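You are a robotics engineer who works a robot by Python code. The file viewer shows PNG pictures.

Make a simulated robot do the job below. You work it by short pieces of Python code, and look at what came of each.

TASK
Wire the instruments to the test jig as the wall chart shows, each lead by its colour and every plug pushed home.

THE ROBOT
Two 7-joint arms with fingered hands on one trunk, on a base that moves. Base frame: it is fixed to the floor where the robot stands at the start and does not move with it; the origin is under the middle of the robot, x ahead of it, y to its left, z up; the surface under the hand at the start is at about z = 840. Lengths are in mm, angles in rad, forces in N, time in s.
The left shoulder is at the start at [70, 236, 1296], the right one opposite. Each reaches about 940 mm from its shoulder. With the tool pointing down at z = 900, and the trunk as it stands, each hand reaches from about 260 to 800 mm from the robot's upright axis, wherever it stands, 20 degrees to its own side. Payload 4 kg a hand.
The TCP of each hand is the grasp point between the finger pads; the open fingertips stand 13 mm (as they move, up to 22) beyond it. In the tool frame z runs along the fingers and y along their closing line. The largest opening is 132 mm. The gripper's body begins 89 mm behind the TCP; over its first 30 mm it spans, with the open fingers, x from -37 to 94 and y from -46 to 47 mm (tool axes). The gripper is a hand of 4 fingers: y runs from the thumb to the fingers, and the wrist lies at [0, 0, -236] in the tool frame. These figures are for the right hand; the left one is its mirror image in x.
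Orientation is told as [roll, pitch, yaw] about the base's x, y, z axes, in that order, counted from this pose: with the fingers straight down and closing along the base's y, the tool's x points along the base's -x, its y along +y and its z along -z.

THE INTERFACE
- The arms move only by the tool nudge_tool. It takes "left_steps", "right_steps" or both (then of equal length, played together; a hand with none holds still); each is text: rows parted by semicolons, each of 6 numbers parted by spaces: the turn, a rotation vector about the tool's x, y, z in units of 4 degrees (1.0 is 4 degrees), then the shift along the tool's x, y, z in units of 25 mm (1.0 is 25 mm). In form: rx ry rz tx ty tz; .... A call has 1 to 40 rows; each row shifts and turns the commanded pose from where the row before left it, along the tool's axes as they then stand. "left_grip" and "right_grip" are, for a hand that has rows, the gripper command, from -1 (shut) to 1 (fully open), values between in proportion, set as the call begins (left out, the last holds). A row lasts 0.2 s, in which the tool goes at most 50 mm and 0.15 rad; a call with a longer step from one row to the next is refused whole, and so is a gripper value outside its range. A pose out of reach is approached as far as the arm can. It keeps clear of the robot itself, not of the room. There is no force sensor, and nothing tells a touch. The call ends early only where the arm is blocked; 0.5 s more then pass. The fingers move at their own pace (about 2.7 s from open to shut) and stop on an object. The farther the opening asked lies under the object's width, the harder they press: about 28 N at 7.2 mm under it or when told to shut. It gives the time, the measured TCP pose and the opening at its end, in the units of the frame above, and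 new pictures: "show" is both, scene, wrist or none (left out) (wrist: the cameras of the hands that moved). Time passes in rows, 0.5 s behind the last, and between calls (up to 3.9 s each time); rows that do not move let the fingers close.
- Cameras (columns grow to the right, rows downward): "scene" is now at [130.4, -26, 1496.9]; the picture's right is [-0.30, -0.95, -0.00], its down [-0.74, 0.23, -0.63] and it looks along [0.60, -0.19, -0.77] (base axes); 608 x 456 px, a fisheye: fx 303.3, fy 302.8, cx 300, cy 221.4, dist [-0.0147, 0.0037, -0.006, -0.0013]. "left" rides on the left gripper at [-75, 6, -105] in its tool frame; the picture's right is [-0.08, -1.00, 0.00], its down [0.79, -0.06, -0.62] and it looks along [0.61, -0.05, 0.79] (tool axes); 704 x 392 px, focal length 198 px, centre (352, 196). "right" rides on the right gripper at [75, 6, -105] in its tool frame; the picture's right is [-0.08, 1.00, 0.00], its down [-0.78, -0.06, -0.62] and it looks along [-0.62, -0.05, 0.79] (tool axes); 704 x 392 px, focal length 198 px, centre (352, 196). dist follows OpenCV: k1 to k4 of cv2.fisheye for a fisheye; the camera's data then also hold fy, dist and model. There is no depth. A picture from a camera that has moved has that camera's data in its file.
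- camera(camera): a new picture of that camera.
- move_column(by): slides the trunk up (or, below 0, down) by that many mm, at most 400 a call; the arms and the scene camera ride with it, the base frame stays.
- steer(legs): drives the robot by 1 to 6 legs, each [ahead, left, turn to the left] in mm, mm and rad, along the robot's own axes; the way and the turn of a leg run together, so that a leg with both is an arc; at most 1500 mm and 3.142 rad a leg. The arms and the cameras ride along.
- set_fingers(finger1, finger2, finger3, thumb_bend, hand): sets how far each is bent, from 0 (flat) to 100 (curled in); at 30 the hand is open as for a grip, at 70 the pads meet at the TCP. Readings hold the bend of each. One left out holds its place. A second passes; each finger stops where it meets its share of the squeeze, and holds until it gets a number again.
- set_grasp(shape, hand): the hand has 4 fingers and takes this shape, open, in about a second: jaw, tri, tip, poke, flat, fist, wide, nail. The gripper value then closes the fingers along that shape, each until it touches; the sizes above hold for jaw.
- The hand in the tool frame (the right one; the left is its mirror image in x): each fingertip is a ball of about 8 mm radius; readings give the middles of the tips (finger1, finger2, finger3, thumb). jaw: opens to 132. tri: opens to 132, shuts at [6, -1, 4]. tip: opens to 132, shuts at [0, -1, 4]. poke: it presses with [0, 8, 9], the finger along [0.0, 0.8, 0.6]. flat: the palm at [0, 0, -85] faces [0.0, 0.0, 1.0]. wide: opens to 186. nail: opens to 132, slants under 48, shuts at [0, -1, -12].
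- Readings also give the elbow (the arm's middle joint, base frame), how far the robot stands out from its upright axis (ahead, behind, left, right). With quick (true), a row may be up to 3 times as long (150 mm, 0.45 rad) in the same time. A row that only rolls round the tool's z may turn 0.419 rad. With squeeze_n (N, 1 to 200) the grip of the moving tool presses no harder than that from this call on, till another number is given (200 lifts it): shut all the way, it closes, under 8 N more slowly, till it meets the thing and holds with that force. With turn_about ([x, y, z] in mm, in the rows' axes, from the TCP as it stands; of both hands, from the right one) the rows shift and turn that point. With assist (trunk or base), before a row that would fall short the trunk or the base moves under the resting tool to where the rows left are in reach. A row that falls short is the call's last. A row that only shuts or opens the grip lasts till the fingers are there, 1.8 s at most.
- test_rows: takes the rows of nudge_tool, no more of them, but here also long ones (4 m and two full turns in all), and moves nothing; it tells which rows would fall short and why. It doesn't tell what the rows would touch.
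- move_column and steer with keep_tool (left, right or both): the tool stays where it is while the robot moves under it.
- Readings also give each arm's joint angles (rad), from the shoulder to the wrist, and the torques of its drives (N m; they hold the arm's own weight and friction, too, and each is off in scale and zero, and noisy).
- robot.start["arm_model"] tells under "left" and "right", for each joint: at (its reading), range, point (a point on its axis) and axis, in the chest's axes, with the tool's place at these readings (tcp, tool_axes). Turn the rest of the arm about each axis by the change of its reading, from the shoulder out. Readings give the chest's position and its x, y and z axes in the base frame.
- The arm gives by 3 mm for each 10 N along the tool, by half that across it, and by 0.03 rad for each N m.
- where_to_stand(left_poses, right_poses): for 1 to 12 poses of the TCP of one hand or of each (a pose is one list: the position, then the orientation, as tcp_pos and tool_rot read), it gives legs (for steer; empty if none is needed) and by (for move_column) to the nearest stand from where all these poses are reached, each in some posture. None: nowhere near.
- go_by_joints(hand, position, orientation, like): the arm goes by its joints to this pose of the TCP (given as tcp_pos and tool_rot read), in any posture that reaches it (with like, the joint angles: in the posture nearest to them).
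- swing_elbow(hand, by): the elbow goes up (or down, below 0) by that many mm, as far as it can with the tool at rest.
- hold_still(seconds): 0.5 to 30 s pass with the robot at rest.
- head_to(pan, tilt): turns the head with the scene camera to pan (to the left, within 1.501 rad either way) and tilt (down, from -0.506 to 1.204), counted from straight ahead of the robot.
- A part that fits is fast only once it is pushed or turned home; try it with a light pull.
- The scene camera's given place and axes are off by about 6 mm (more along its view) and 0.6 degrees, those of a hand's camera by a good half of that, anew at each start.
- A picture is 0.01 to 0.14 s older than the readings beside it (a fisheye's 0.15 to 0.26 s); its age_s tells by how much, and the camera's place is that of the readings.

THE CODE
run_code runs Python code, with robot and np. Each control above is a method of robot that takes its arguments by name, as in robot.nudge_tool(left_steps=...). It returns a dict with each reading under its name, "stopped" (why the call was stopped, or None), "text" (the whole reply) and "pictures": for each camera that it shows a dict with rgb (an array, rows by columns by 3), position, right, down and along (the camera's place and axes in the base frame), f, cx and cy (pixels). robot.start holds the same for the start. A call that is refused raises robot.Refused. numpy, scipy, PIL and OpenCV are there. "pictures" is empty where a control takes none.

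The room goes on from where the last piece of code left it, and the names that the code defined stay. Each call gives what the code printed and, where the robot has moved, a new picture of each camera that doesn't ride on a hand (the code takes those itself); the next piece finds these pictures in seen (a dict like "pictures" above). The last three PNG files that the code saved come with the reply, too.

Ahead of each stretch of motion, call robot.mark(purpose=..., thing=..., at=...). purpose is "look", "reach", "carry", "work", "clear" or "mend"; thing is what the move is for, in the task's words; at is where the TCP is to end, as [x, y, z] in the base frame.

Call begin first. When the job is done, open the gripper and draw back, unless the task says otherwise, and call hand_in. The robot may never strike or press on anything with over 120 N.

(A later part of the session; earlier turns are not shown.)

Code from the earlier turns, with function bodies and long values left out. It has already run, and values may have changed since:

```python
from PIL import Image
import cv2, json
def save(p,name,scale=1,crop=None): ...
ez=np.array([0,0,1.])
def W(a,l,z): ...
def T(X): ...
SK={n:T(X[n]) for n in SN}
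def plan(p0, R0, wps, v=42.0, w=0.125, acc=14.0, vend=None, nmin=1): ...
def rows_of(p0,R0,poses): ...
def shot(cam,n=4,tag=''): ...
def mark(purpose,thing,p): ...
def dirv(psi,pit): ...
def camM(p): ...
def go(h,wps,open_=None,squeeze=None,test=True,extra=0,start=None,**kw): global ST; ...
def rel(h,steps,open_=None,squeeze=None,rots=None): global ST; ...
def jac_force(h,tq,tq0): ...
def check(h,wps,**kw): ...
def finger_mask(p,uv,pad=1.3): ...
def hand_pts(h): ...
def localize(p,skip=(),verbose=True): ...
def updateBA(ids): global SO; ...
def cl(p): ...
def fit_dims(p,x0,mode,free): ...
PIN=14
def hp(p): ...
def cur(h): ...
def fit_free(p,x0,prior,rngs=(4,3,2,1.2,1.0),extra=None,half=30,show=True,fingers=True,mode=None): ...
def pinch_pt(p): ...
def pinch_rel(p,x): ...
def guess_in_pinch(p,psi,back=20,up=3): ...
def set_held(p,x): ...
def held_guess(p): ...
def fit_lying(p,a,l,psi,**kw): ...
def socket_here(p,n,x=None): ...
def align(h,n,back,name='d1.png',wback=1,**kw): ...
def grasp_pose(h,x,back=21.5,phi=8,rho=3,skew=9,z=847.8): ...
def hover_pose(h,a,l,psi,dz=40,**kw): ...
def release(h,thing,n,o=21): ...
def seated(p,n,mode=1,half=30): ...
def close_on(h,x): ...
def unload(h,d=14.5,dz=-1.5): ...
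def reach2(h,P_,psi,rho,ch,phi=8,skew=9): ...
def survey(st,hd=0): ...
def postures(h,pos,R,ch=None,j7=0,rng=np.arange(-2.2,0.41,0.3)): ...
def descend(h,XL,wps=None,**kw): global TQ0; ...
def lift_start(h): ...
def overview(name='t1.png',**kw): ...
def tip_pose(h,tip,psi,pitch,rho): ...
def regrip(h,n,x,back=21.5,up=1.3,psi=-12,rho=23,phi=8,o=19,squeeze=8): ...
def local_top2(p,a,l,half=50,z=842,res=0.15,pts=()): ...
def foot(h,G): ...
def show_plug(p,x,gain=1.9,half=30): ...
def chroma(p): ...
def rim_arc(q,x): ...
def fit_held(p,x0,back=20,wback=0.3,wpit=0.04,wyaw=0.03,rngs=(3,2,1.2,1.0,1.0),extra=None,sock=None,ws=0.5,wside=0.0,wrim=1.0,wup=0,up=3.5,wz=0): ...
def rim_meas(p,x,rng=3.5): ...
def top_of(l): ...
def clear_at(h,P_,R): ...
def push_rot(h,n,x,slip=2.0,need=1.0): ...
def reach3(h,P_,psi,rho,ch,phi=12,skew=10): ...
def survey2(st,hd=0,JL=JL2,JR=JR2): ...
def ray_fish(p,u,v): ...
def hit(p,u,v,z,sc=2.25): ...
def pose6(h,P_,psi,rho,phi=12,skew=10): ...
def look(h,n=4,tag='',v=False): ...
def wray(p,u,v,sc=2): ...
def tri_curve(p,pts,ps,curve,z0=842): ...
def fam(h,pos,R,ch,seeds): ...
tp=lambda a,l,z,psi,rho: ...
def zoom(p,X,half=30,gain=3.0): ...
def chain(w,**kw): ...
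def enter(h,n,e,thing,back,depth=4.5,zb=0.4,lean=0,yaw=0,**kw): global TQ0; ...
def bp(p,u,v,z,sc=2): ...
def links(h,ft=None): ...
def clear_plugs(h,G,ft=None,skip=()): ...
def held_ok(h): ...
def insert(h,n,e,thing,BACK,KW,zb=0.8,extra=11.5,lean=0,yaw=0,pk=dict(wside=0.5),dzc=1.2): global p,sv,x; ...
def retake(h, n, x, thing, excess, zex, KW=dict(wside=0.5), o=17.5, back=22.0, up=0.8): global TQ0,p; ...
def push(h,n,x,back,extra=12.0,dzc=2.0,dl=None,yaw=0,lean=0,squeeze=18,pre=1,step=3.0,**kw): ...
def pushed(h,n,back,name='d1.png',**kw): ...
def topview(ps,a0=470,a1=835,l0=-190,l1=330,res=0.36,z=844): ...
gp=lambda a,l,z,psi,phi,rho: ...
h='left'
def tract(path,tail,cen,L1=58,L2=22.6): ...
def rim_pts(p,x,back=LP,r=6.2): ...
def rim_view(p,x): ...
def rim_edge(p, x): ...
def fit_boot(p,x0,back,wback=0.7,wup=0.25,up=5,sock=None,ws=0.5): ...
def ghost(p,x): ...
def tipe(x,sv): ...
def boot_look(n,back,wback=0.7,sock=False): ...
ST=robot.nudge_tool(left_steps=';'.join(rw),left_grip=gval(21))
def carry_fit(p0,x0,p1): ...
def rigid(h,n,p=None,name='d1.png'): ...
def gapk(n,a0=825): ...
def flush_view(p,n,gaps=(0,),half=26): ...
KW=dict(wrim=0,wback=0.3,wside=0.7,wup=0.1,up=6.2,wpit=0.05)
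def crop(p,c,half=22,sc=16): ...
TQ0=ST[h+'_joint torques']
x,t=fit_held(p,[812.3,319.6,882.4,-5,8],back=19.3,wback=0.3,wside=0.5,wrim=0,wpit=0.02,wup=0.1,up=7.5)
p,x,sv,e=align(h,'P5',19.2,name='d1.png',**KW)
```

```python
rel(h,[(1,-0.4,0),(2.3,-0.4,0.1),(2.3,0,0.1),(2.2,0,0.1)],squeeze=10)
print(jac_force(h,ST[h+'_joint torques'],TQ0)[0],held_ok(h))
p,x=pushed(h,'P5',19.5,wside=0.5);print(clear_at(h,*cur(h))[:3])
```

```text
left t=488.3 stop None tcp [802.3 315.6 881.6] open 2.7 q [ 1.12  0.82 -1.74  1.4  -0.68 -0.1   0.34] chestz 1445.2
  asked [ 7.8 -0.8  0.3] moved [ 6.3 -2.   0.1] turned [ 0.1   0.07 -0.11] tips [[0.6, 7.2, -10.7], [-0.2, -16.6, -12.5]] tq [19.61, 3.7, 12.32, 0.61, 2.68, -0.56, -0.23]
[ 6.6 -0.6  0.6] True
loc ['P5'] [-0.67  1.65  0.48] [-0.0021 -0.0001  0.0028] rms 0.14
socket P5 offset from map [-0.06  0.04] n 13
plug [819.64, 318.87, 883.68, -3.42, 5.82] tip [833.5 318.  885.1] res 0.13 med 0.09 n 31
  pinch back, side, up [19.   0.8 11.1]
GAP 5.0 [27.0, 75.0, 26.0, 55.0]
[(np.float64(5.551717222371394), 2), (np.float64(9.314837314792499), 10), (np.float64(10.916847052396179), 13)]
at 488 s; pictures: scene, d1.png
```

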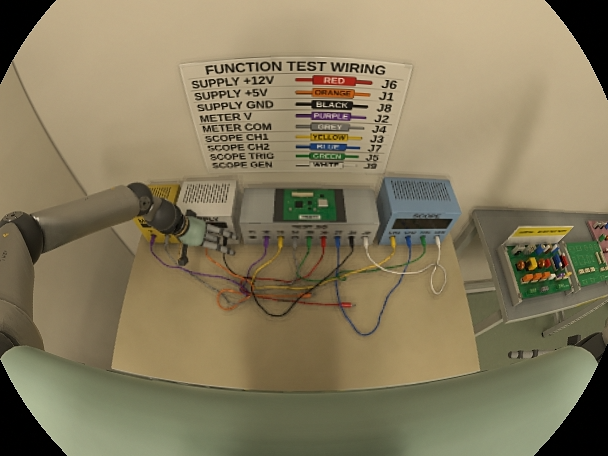

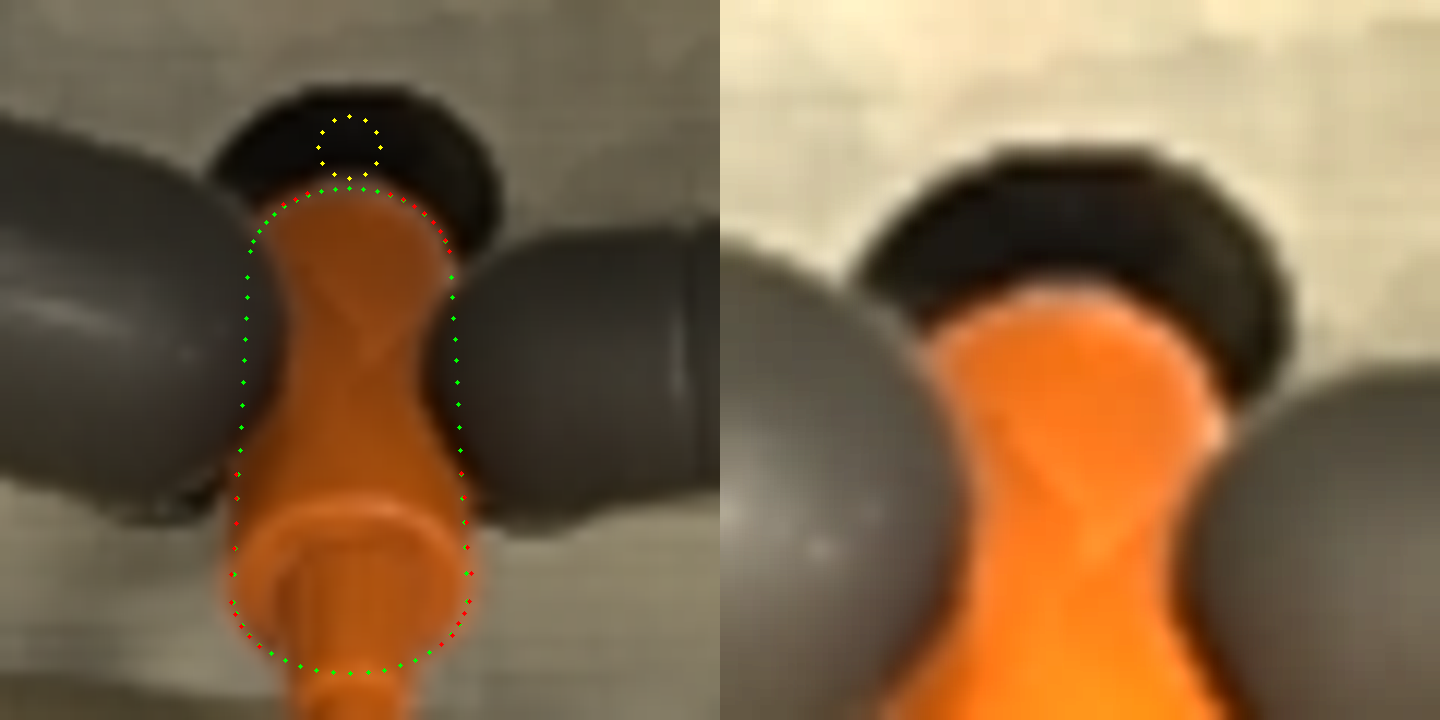

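```python
def fit_in(p,n,a0,pit=1.5):
    sv=socket_here(p,n,[a0,SK[n][1],884,0,0])[0]
    x,t=fit_held(p,[a0,sv[1],sv[2],0,pit],back=22,wback=0,sock=sv,ws=1.5,wrim=0,wpit=0.4,wyaw=0.1);print('GAP %.1f'%(sv[0]-x[0]))
    return x,np.clip(t*1.5,0,255).astype(np.uint8)
x,t0=fit_in(p,'P5',819.5);pr=pinch_rel(p,x)
da=-(3.5+22-pr[0]);dz=-(0.5+pr[2]-1.2);print(da,dz)
mark('mend','orange plug',cur(h)[0]+W(pr[0]-22,0,1.2-pr[2]))
rel(h,[(da*0.3,0,dz*0.05),(da*0.35,0,dz*0.4),(da*0.35,0,dz*0.55)],open_=17.5)
p=look(h,v=True);x,t=fit_in(p,'P5',819.5);Image.fromarray(np.hstack([t0,t])).save('d1.png');save(p,'d2.png',2)
print(clear_plugs(h,cur(h)))
```

```text
socket P5 offset from map [-0.06  0.04] n 13
plug [818.38, 319.01, 884.02, -4.31, 2.21] tip [832.3 318.  884.6] res 0.17 med 0.15 n 30
  pinch back, side, up [18.4  0.7  9.5]
GAP 6.3
-7.108019865374349 -8.752803890137908
left t=489.4 stop None tcp [796.6 315.4 874.6] open 13.2 q [ 1.1   0.83 -1.74  1.4  -0.65 -0.11  0.33] chestz 1443.9
  asked [-7.1 -0.  -8.8] moved [-3.1 -0.1 -7.9] turned [ 0.   -0.29 -0.2 ] tips [[-0.5, 13.9, -10.0], [-0.2, -22.3, -12.2]] tq [15.66, 4.69, 8.82, 1.63, 0.92, 0.05, -0.1]
loc ['P5'] [-1.09  0.49  0.1 ] [-0.0025  0.0004  0.002 ] rms 0.05
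socket P5 offset from map [0.04 0.08] n 21
plug [817.97, 318.2, 884.13, 3.06, 1.57] tip [831.9 319.  884.5] res 0.17 med 0.11 n 46
  pinch back, side, up [22.  -4.1  2.2]
GAP 6.7
[('GND', np.float64(6.3), 1)]
at 490 s; pictures: scene, d1.png, d2.png
```

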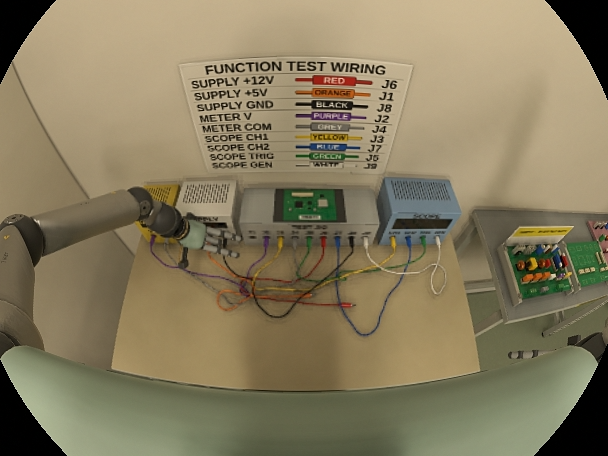

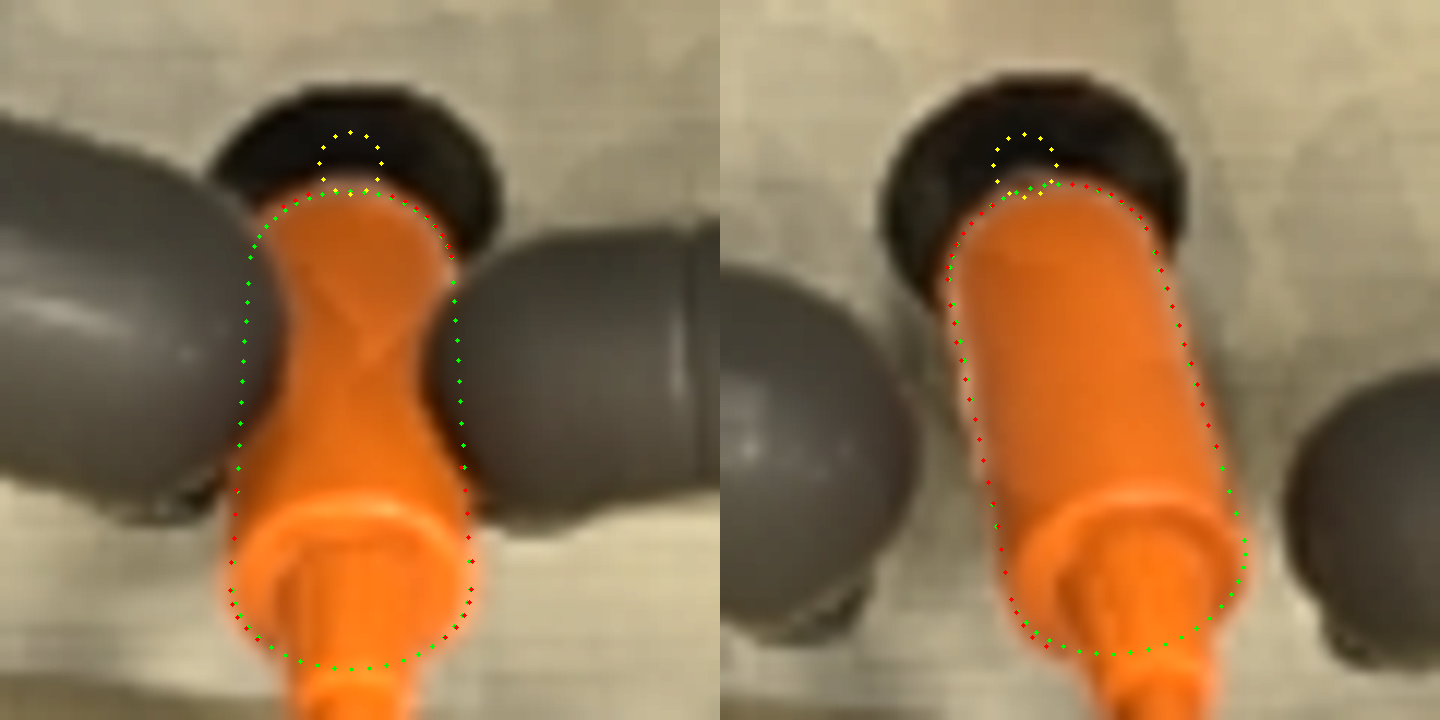

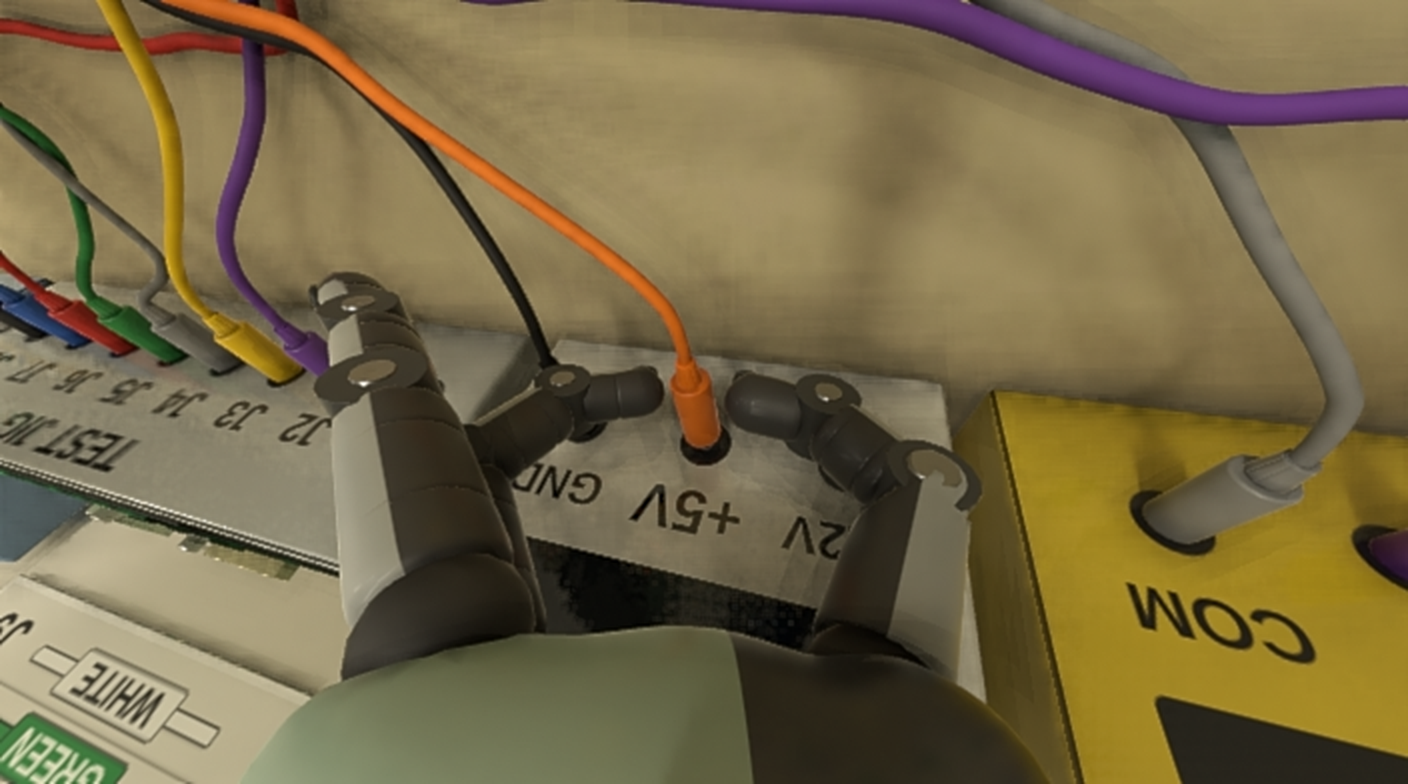

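```python
rel(h,[(0.3,0,-1.1)])
rel(h,[(0,0,0)]*2,open_=0,squeeze=14);TQ0=ST[h+'_joint torques']
p=look(h,v=True);x,t=fit_in(p,'P5',818);set_held(p,x);Image.fromarray(t).save('d1.png');print(held_ok(h),clear_at(h,cur(h)[0]+W(7,0,0),cur(h)[1])[:4],clear_plugs(h,cur(h)))
```

```text
left t=490.5 stop None tcp [798.1 314.1 872.8] open 18.8 q [ 1.1   0.82 -1.74  1.4  -0.65 -0.11  0.33] chestz 1444.0
  asked [ 0.3 -0.  -1.1] moved [ 0.7 -0.9 -0.2] turned [ 0.25  0.05 -0.14] tips [[-0.1, 16.2, -11.1], [0.0, -18.7, -13.8]] tq [15.59, 3.95, 9.16, 1.84, 0.96, 0.06, -0.11]
left t=492.0 stop None tcp [798.  314.3 872.4] open 8.5 q [ 1.09  0.82 -1.74  1.4  -0.65 -0.11  0.33] chestz 1444.0
  asked [0. 0. 0.] moved [ 0.6 -0.7 -2.5] turned [-0.13 -0.   -0.02] tips [[0.0, 11.2, -12.3], [0.1, -13.8, -13.1]] tq [16.04, 4.91, 9.2, 1.93, 0.9, -0.01, -0.07]
loc ['P5'] [-0.63  1.16  0.65] [-0.0024 -0.0002  0.0025] rms 0.11
socket P5 offset from map [0.02 0.  ] n 20
plug [818.89, 318.52, 884.03, 0.46, 1.75] tip [832.9 318.6 884.5] res 0.16 med 0.13 n 31
  pinch back, side, up [23.2 -0.1  1.6]
GAP 5.8
True [(np.float64(5.912641456416964), 10), (np.float64(6.052597238252133), 2), (np.float64(7.4428023491402655), 13), (np.float64(9.14611357317392), 14)] [('GND', np.float64(8.3), 1)]
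at 492 s; pictures: scene, d1.png
```

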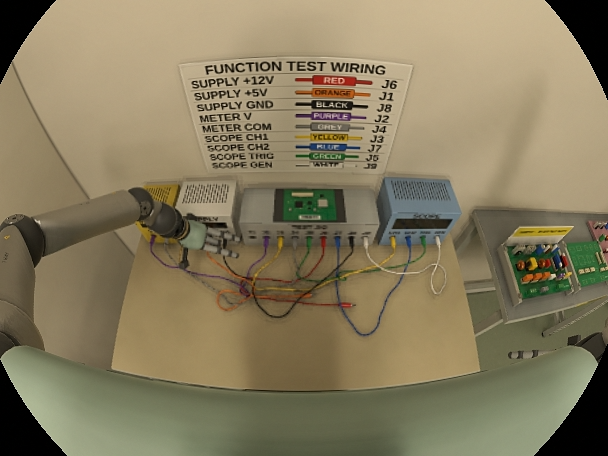

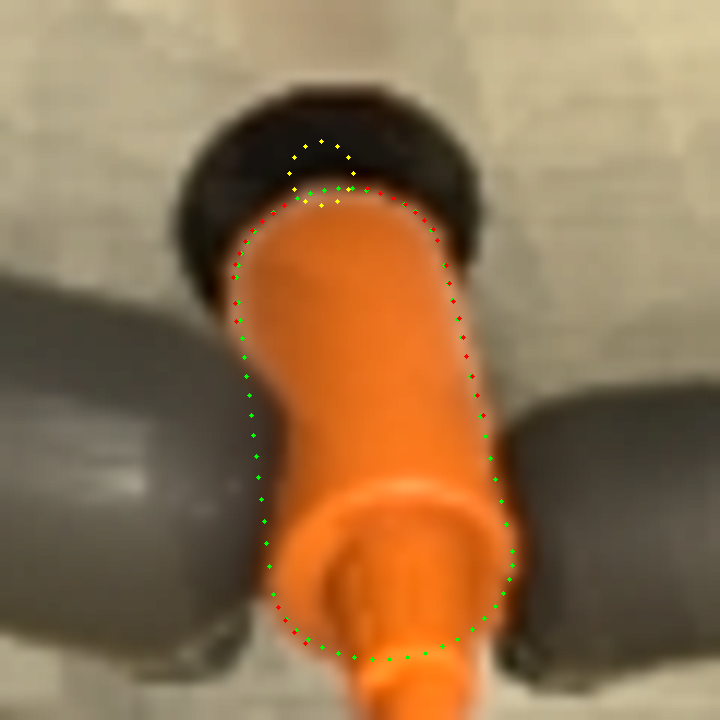

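```python
mark('work','orange plug',cur(h)[0]+W(6,0,0))
rel(h,[(0,0,0),(1,0,0.4)]+[(3.0,0,0.2)]*6,squeeze=18)
print(jac_force(h,ST[h+'_joint torques'],TQ0)[0],held_ok(h))
p=look(h,v=True);x,t=fit_in(p,'P5',824);set_held(p,x);Image.fromarray(np.hstack([t,cv2.resize(flush_view(p,'P5'),(720,720))])).save('d1.png');print(clear_at(h,*cur(h))[:3])
```

```text
left t=493.9 stop None tcp [806.6 314.3 872.4] open 8.5 q [ 1.1   0.79 -1.74  1.34 -0.67 -0.08  0.32] chestz 1445.0
  asked [19.   0.   1.6] moved [ 8.8 -0.6 -0.3] turned [ 0.32  0.43 -0.29] tips [[0.0, 11.2, -12.3], [-0.1, -13.5, -14.1]] tq [25.64, 3.05, 16.31, -1.65, 5.48, -1.51, -0.18]
[18.3 -1.8 -1.8] True
loc ['P5'] [-0.91  0.93  0.25] [-0.0024  0.0002  0.0023] rms 0.07
socket P5 offset from map [0.06 0.05] n 17
plug [825.44, 318.52, 884.31, 0.45, 1.82] tip [839.4 318.6 884.8] res 0.13 med 0.07 n 30
  pinch back, side, up [21.8 -0.3  1.9]
GAP -0.8
socket P5 offset from map [0.06 0.05] n 17
[(np.float64(0.7451667362336138), 2), (np.float64(4.0368775789769415), 10), (np.float64(6.789978590450801), 13)]
at 494 s; pictures: scene, d1.png
```

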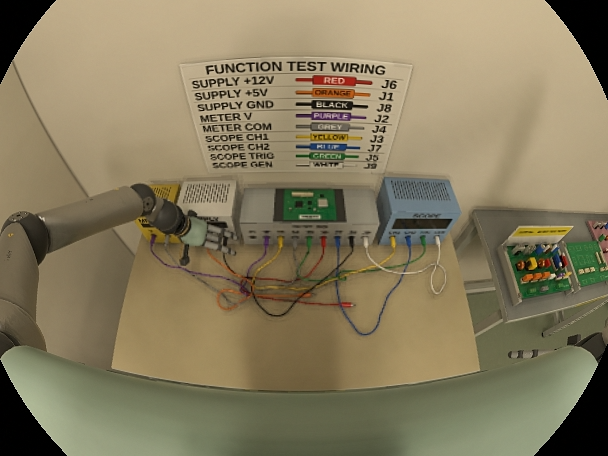

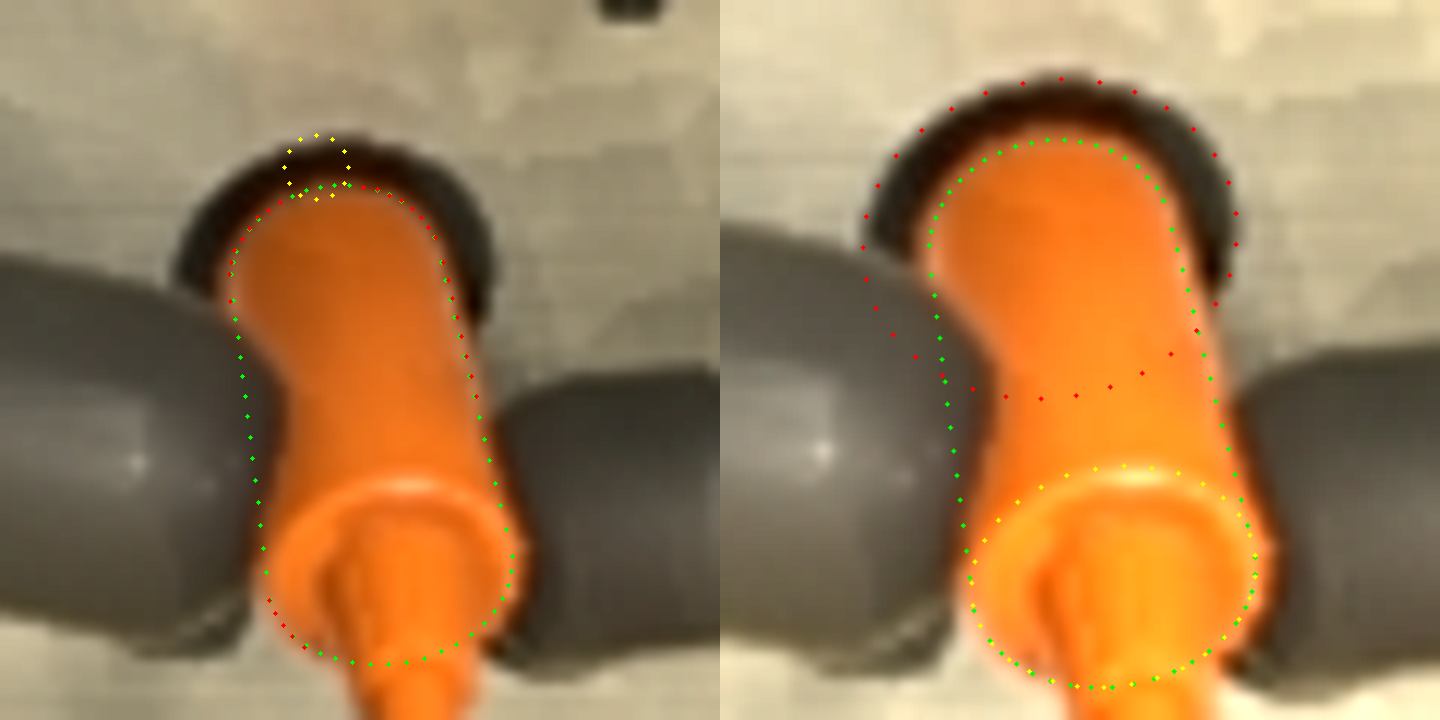

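```python
unload(h,15,-1.0)
p=look(h,v=True);x,t=fit_in(p,'P5',824.5)
if SK['P5'][0]-x[0]<0.6: release(h,'orange plug','P5',o=19.5)
Image.fromarray(t).save('d1.png')
ps=shot('scene',24)
Image.fromarray(topview(ps,a0=490,a1=835,l0=-150,l1=380)).save('d3.png')
```

```text
left t=494.6 stop None tcp [805.6 315.8 873.5] open 8.0 q [ 1.09  0.81 -1.73  1.38 -0.66 -0.1   0.32] chestz 1443.9
  asked [-15.   0.  -1.] moved [-1.4 -2.  -0.6] turned [-0.07 -0.56  0.15] tips [[0.0, 11.2, -12.3], [0.4, -14.2, -14.6]] tq [15.04, 3.77, 8.71, 3.32, 0.5, 0.56, -0.08]
  force [-2.4 -1.6  0.7]
loc ['P5'] [-0.39  1.72  0.78] [-0.0022 -0.0004  0.0028] rms 0.15
socket P5 offset from map [0.03 0.  ] n 17
plug [825.48, 318.49, 884.29, 0.69, 1.97] tip [839.5 318.7 884.8] res 0.18 med 0.15 n 31
  pinch back, side, up [23.6 -0.6  2.6]
GAP -0.8
left t=496.5 stop None tcp [802.  315.  873.2] open 19.4 q [ 1.09  0.81 -1.73  1.38 -0.66 -0.1   0.32] chestz 1444.1
  asked [0. 0. 0.] moved [-1.7 -2.7 -1.1] turned [ 0.29  0.16 -0.32] tips [[0.5, 16.7, -10.8], [-0.7, -20.5, -13.3]] tq [16.28, 4.04, 9.26, 2.11, 0.88, 0.13, -0.09]
at 497 s; pictures: scene, d1.png, d3.png
```

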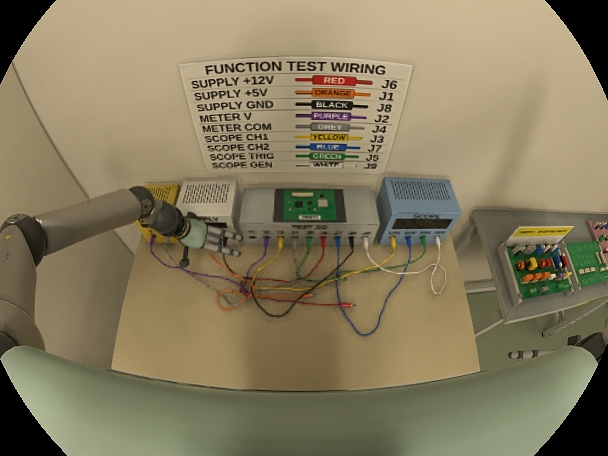

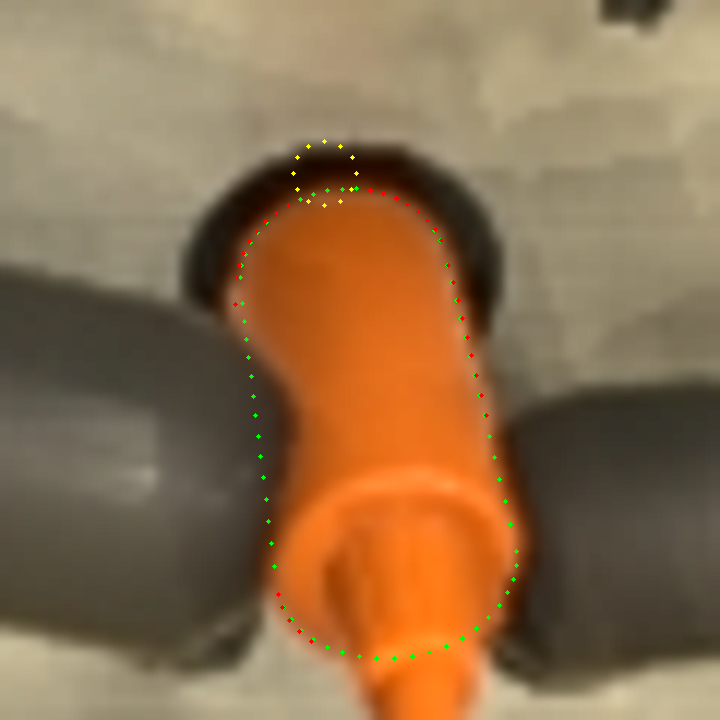

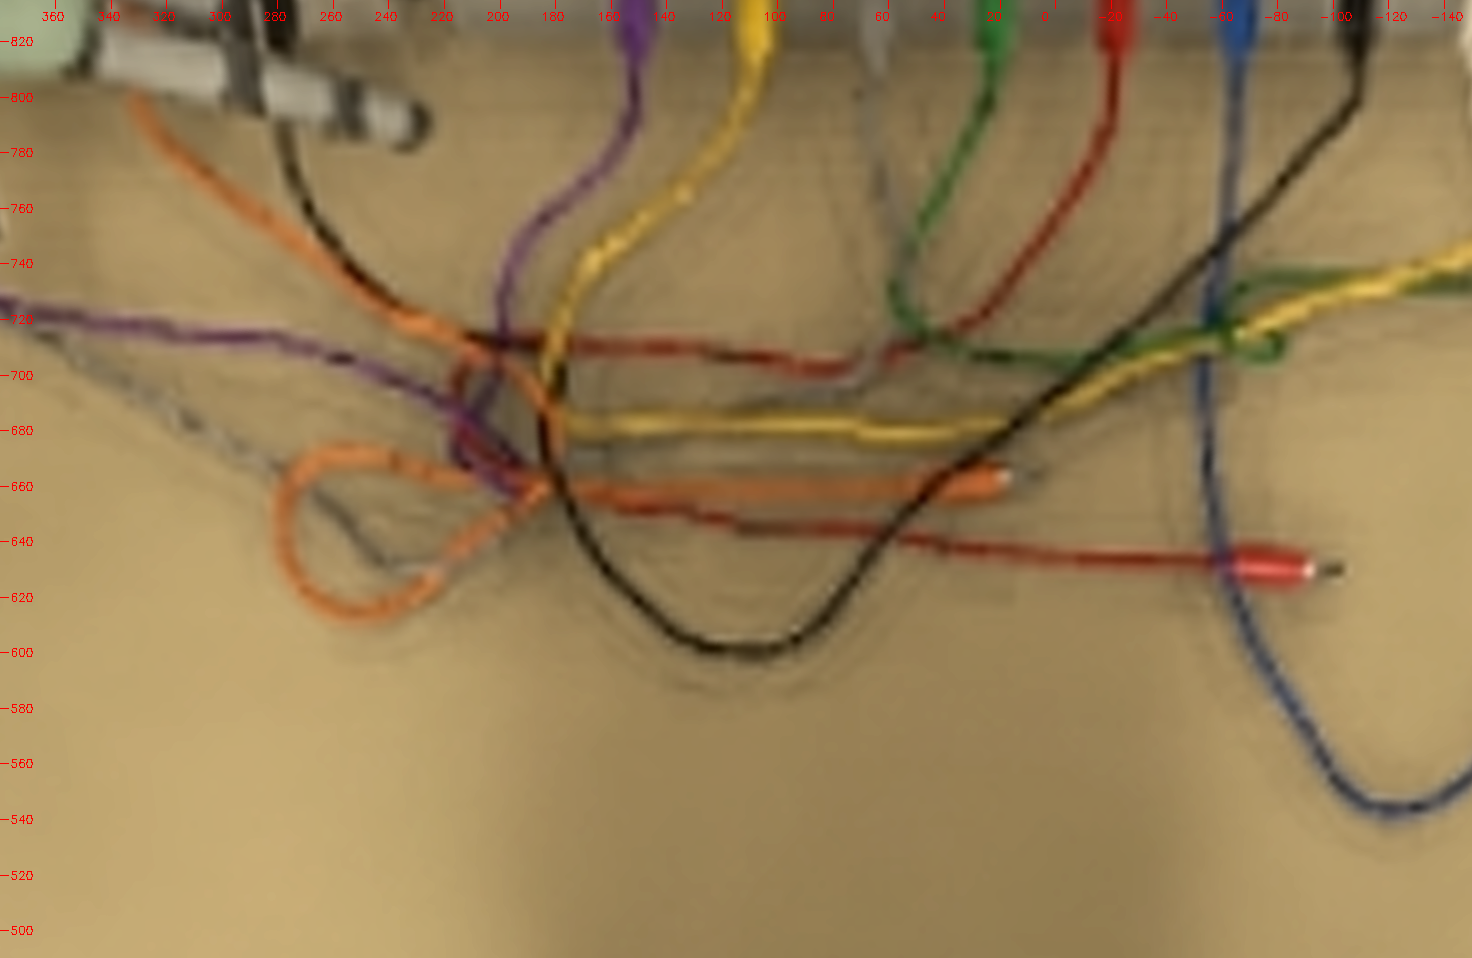

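```python
Image.fromarray(topview(ps,a0=470,a1=835,l0=-330,l1=120)).save('d3.png')
G=gp(592,-75,847.8,10,6,5);ft=foot(h,G)
Image.fromarray(local_top2(ps,610,-110,110,844,0.3,pts=ft)).save('d1.png')
P_,R=cur(h);H=(G[0]+45*ez,G[1])
wps=[(P_+W(-14,3,26),R),gp(740,230,935,-5,11,9),H]
s_=';'.join(rows_of(P_,R,plan(P_,R,wps,v=45,acc=16)));print(robot.test_rows(left_steps=s_)['text'])
print([j['range'] for j in robot.start['arm_model']['left']['joints']] if 'joints' in robot.start['arm_model']['left'] else robot.start['arm_model']['left'])
```

```text
0 [ 586.3 -179.7  853.8] under 5.3
1 [594.5 -92.2 847.8] under -0.7
2 [ 630.9 -170.7  858.3] under 9.8
3 [586.6 -55.7 847. ] under -1.5
13 [582.5 -34.  847. ] under -3.0
15 [ 597.7 -113.4  854.7] under 6.2
every row is in reach
left fingertips at the last pose, as now bent (base frame): [[487.0, -373.0, 902.0], [525.0, -294.0, 896.0], [532.0, -380.0, 907.0], [531.0, -257.0, 895.0]]
{'at': [2.35707, 0.38816, -1.71374, 1.98863, -1.41529, 0.72658, -1.53537], 'range': [[-1.15192, 2.96706], [-0.40143, 2.56563], [-2.56563, 2.56563], [0.03491, 2.51327], [-1.46608, 1.46608], [-2.00713, 2.00713], [-3.00197, 3.00197]], 'point': [[66.6, 163.9, 0.2], [66.6, 237.1, 0.2], [134.6, 276.6, 68.6], [304.7, 340.1, 233.4], [347.3, 61.7, 222.3], [399.7, 59.8, 163.9], [399.9, 59.7, 108.9]], 'axis': [[0.0, -1.0, 0.0012], [-0.7095, 0.0009, 0.7047], [-0.6523, -0.3793, -0.6563], [0.6643, 0.131, -0.7359], [-0.7443, 0.0251, -0.6674], [0.0348, 0.9994, -0.0012], [-0.0042, 0.0014, 1.0]], 'slides': [False, False, False, False, False, False, False], 'tcp': [400.7, 59.4, -72.5], 'tool_axes': [[-1.0, -0.0006, -0.0042], [-0.0006, 1.0, -0.0014], [0.0042, -0.0014, -1.0]]}
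at 497 s; pictures: scene, d3.png, d1.png
```

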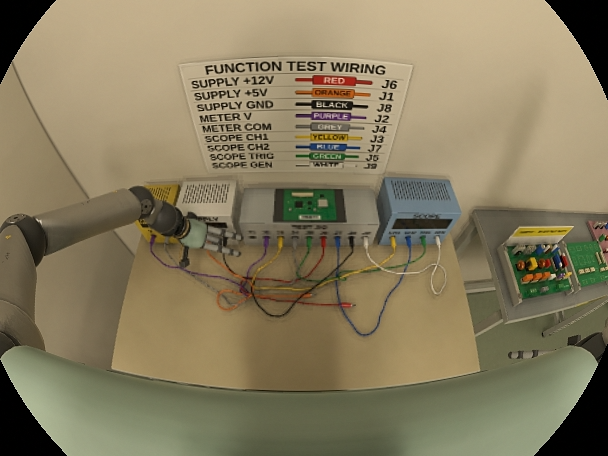

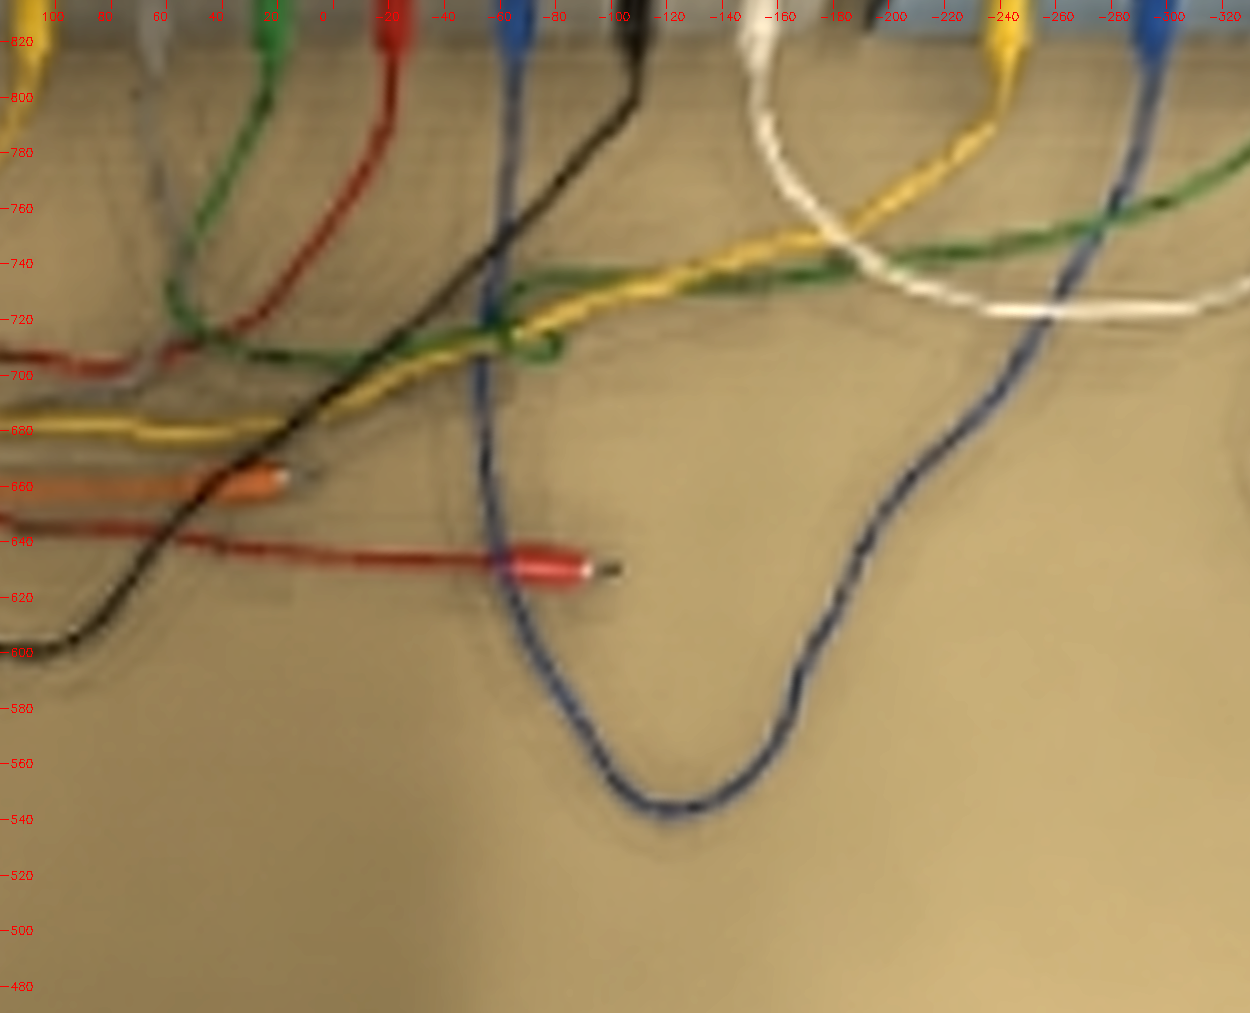

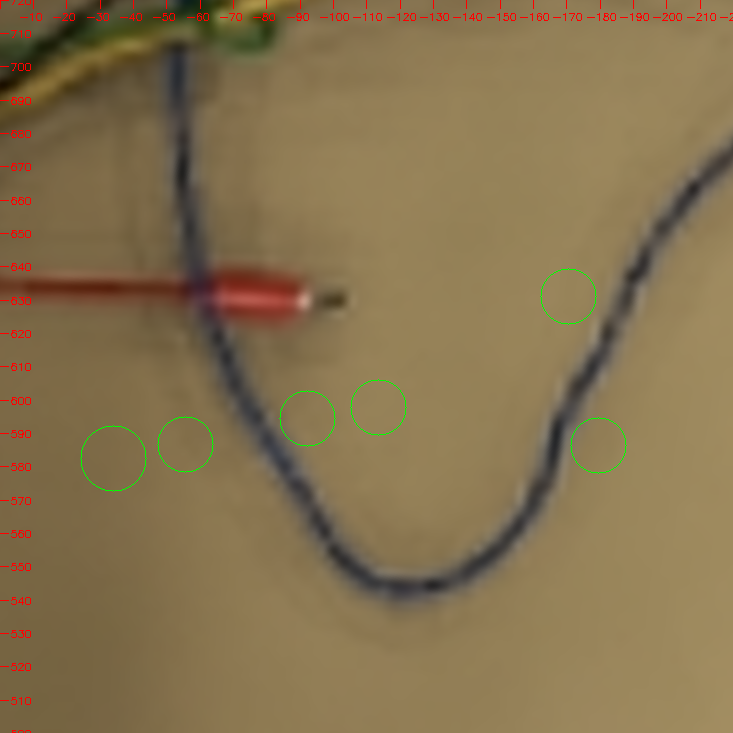

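```python
G=gp(598,-74,847.8,10,6,5);H=(G[0]+28*ez,G[1])
wps=[(P_+W(-14,3,26),R),gp(735,215,932,-5,11,9),gp(620,-40,900,8,7,6),H];check(h,wps)
mark('reach','blue lead',G[0])
go(h,wps,v=45,acc=16,open_=19.5)
p=look(h);save(p,'d2.png',2)
Image.fromarray(local_top2(p,615,-80,60,843,0.14,pts=foot(h,G))).save('d1.png')
```

```text
clearance panel 12.5 (0, 10) of 14 bench 25.0
left t=499.6 stop None tcp [601.5 -74.4 866.4] open 19.4 q [ 0.95 -0.09 -1.72  1.33 -1.2  -0.68  1.51] chestz 1445.0
  rows 13 err [ 1.6 -0.9  2.5] [-0.0027  0.0008  0.0043] tips [[0.5, 16.7, -10.8], [-0.7, -20.5, -13.3]]
0 [ 592.3 -178.7  853.8] under 5.3
1 [600.5 -91.2 847.8] under -0.7
2 [ 637.6 -172.3  859. ] under 10.5
3 [592.6 -54.7 847. ] under -1.5
13 [588.5 -33.  847. ] under -3.0
15 [ 603.7 -112.4  854.7] under 6.2
at 500 s; pictures: scene, d2.png, d1.png
```

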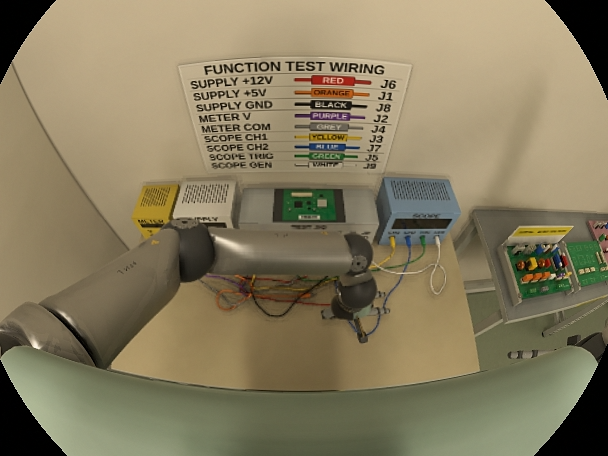

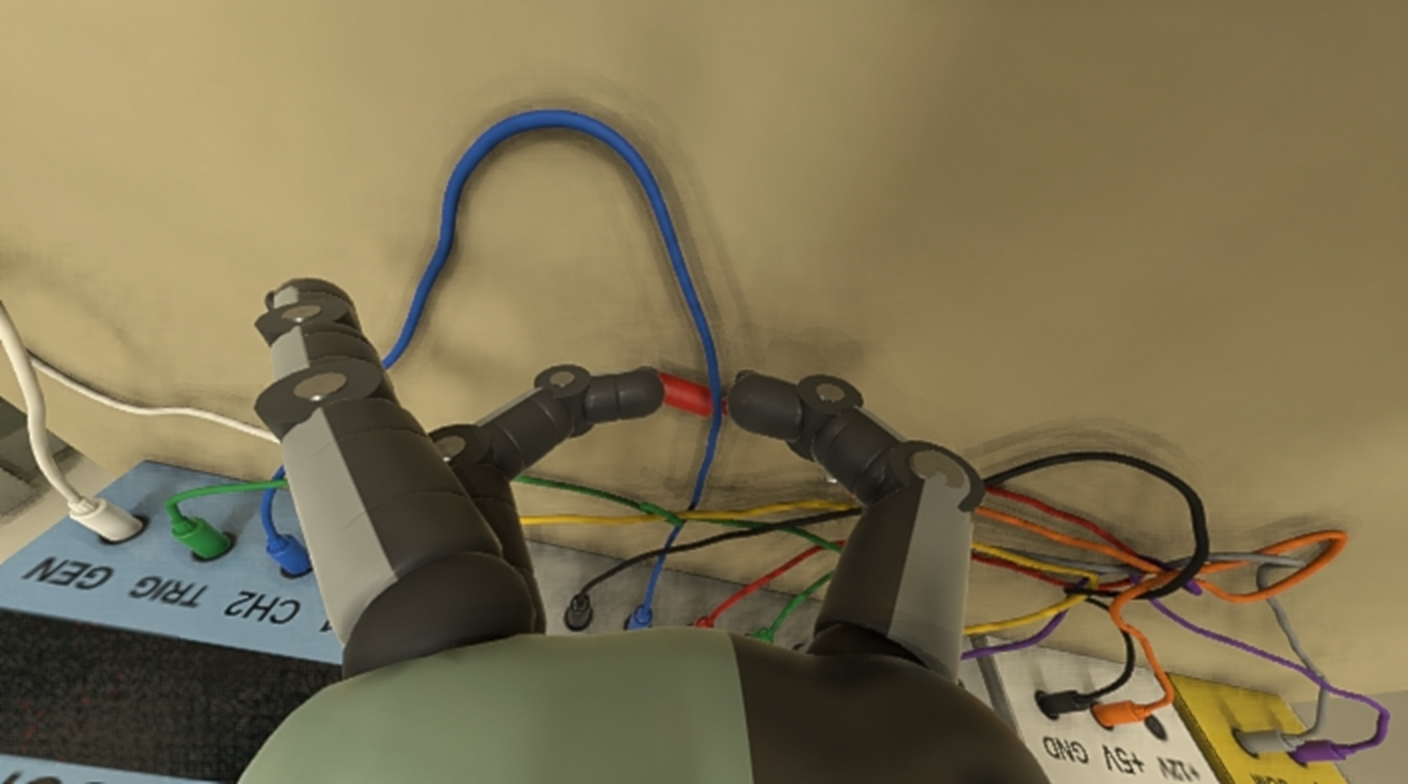

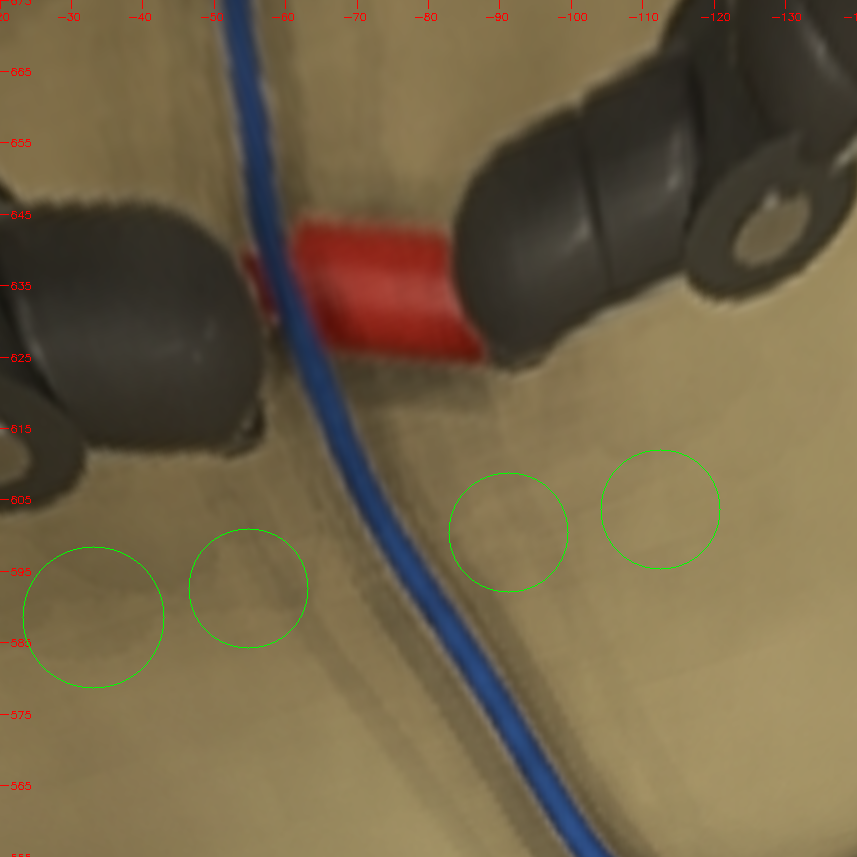

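```python
G=gp(597,-76,848.8,10,6,5)
go(h,[(G[0]+10*ez,G[1]),G],v=16,acc=7)
rel(h,[(0,0,0)]*3,open_=0,squeeze=5)
p=look(h);save(p,'d2.png',2)
```

```text
left t=500.7 stop None tcp [597.2 -76.2 838.7] open 19.8 q [ 0.93 -0.11 -1.78  1.26 -1.11 -0.66  1.44] chestz 1444.7
  rows 4 err [-0.2  1.   0.5] [-0.0014  0.0024 -0.0054] tips [[0.5, 16.7, -10.8], [-0.1, -19.7, -12.5]]
left t=502.6 stop None tcp [597.  -76.3 838.7] open 0.1 q [ 0.93 -0.11 -1.78  1.26 -1.11 -0.66  1.44] chestz 1444.6
  asked [0. 0. 0.] moved [-0.2 -0.  -0.1] turned [-0.02  0.02  0.04] tips [[0.5, 5.8, -10.4], [0.0, -11.3, -10.9]] tq [12.58, -5.43, 7.77, 4.69, 0.63, -0.08, -0.14]
at 503 s; pictures: scene, d2.png
```

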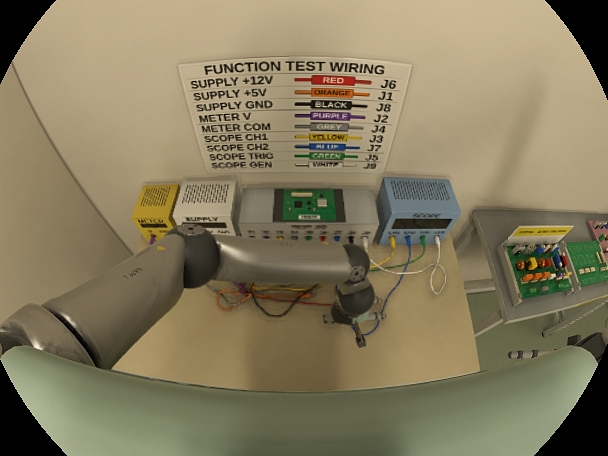

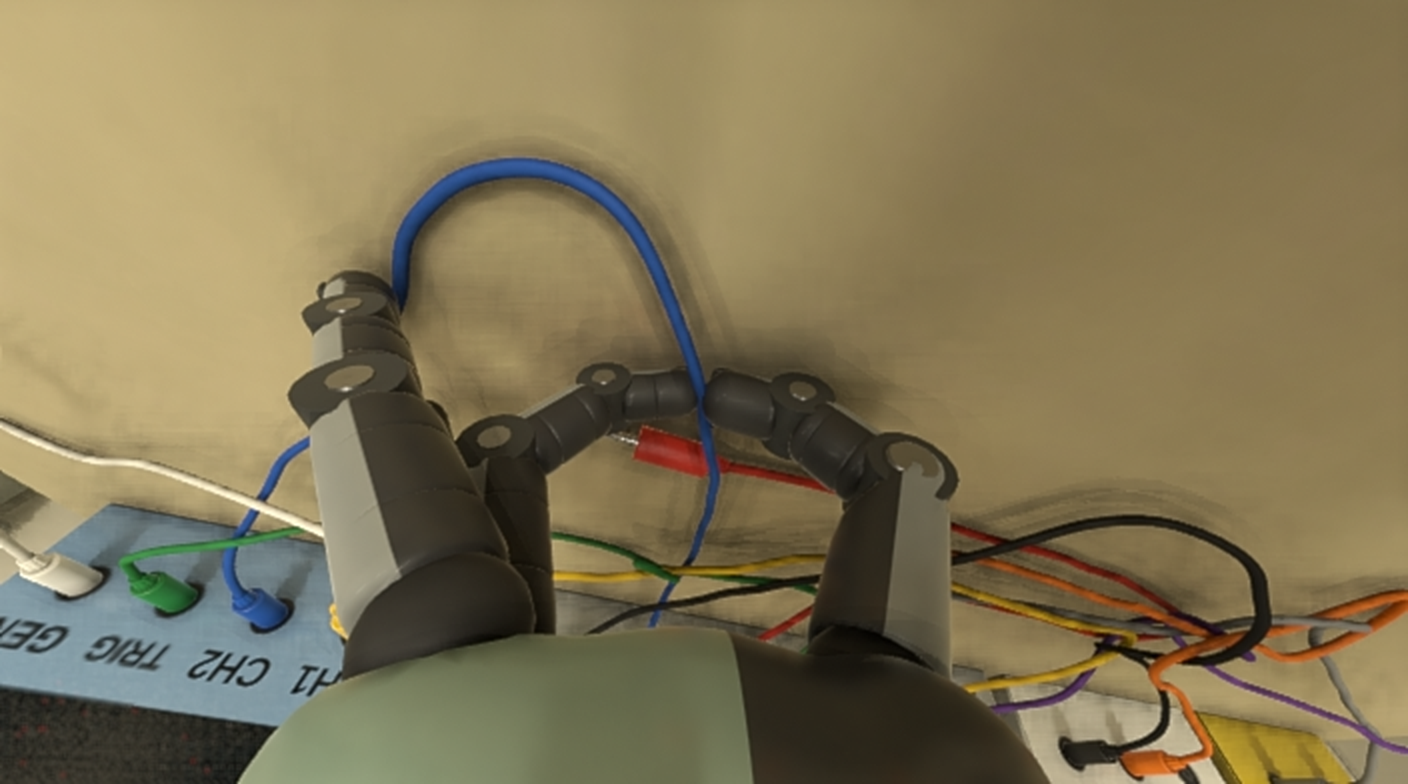

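```python
P_,R=cur(h)
E=gp(632,-156,862,14,6,9)
wps=[(P_+10*ez,R),gp(600,-84,877,10,6,7),gp(616,-125,878,12,6,9),E]
mark('carry','blue lead',E[0])
go(h,wps,v=22,acc=8,start=(P_-0.8*ez,R))
p=look(h);save(p,'d2.png',2)
Image.fromarray(local_top2(p,630,-120,80,843,0.2)).save('d1.png')
```

```text
left t=505.3 stop None tcp [ 632.1 -156.4  850.2] open 0.1 q [ 0.93 -0.3  -1.73  0.96 -1.02 -0.6   1.35] chestz 1444.6
  rows 8 err [0.1 0.9 0.2] [-0.0029 -0.005  -0.0047] tips [[0.5, 5.8, -10.4], [-0.6, -11.3, -12.1]]
at 505 s; pictures: scene, d2.png, d1.png
```

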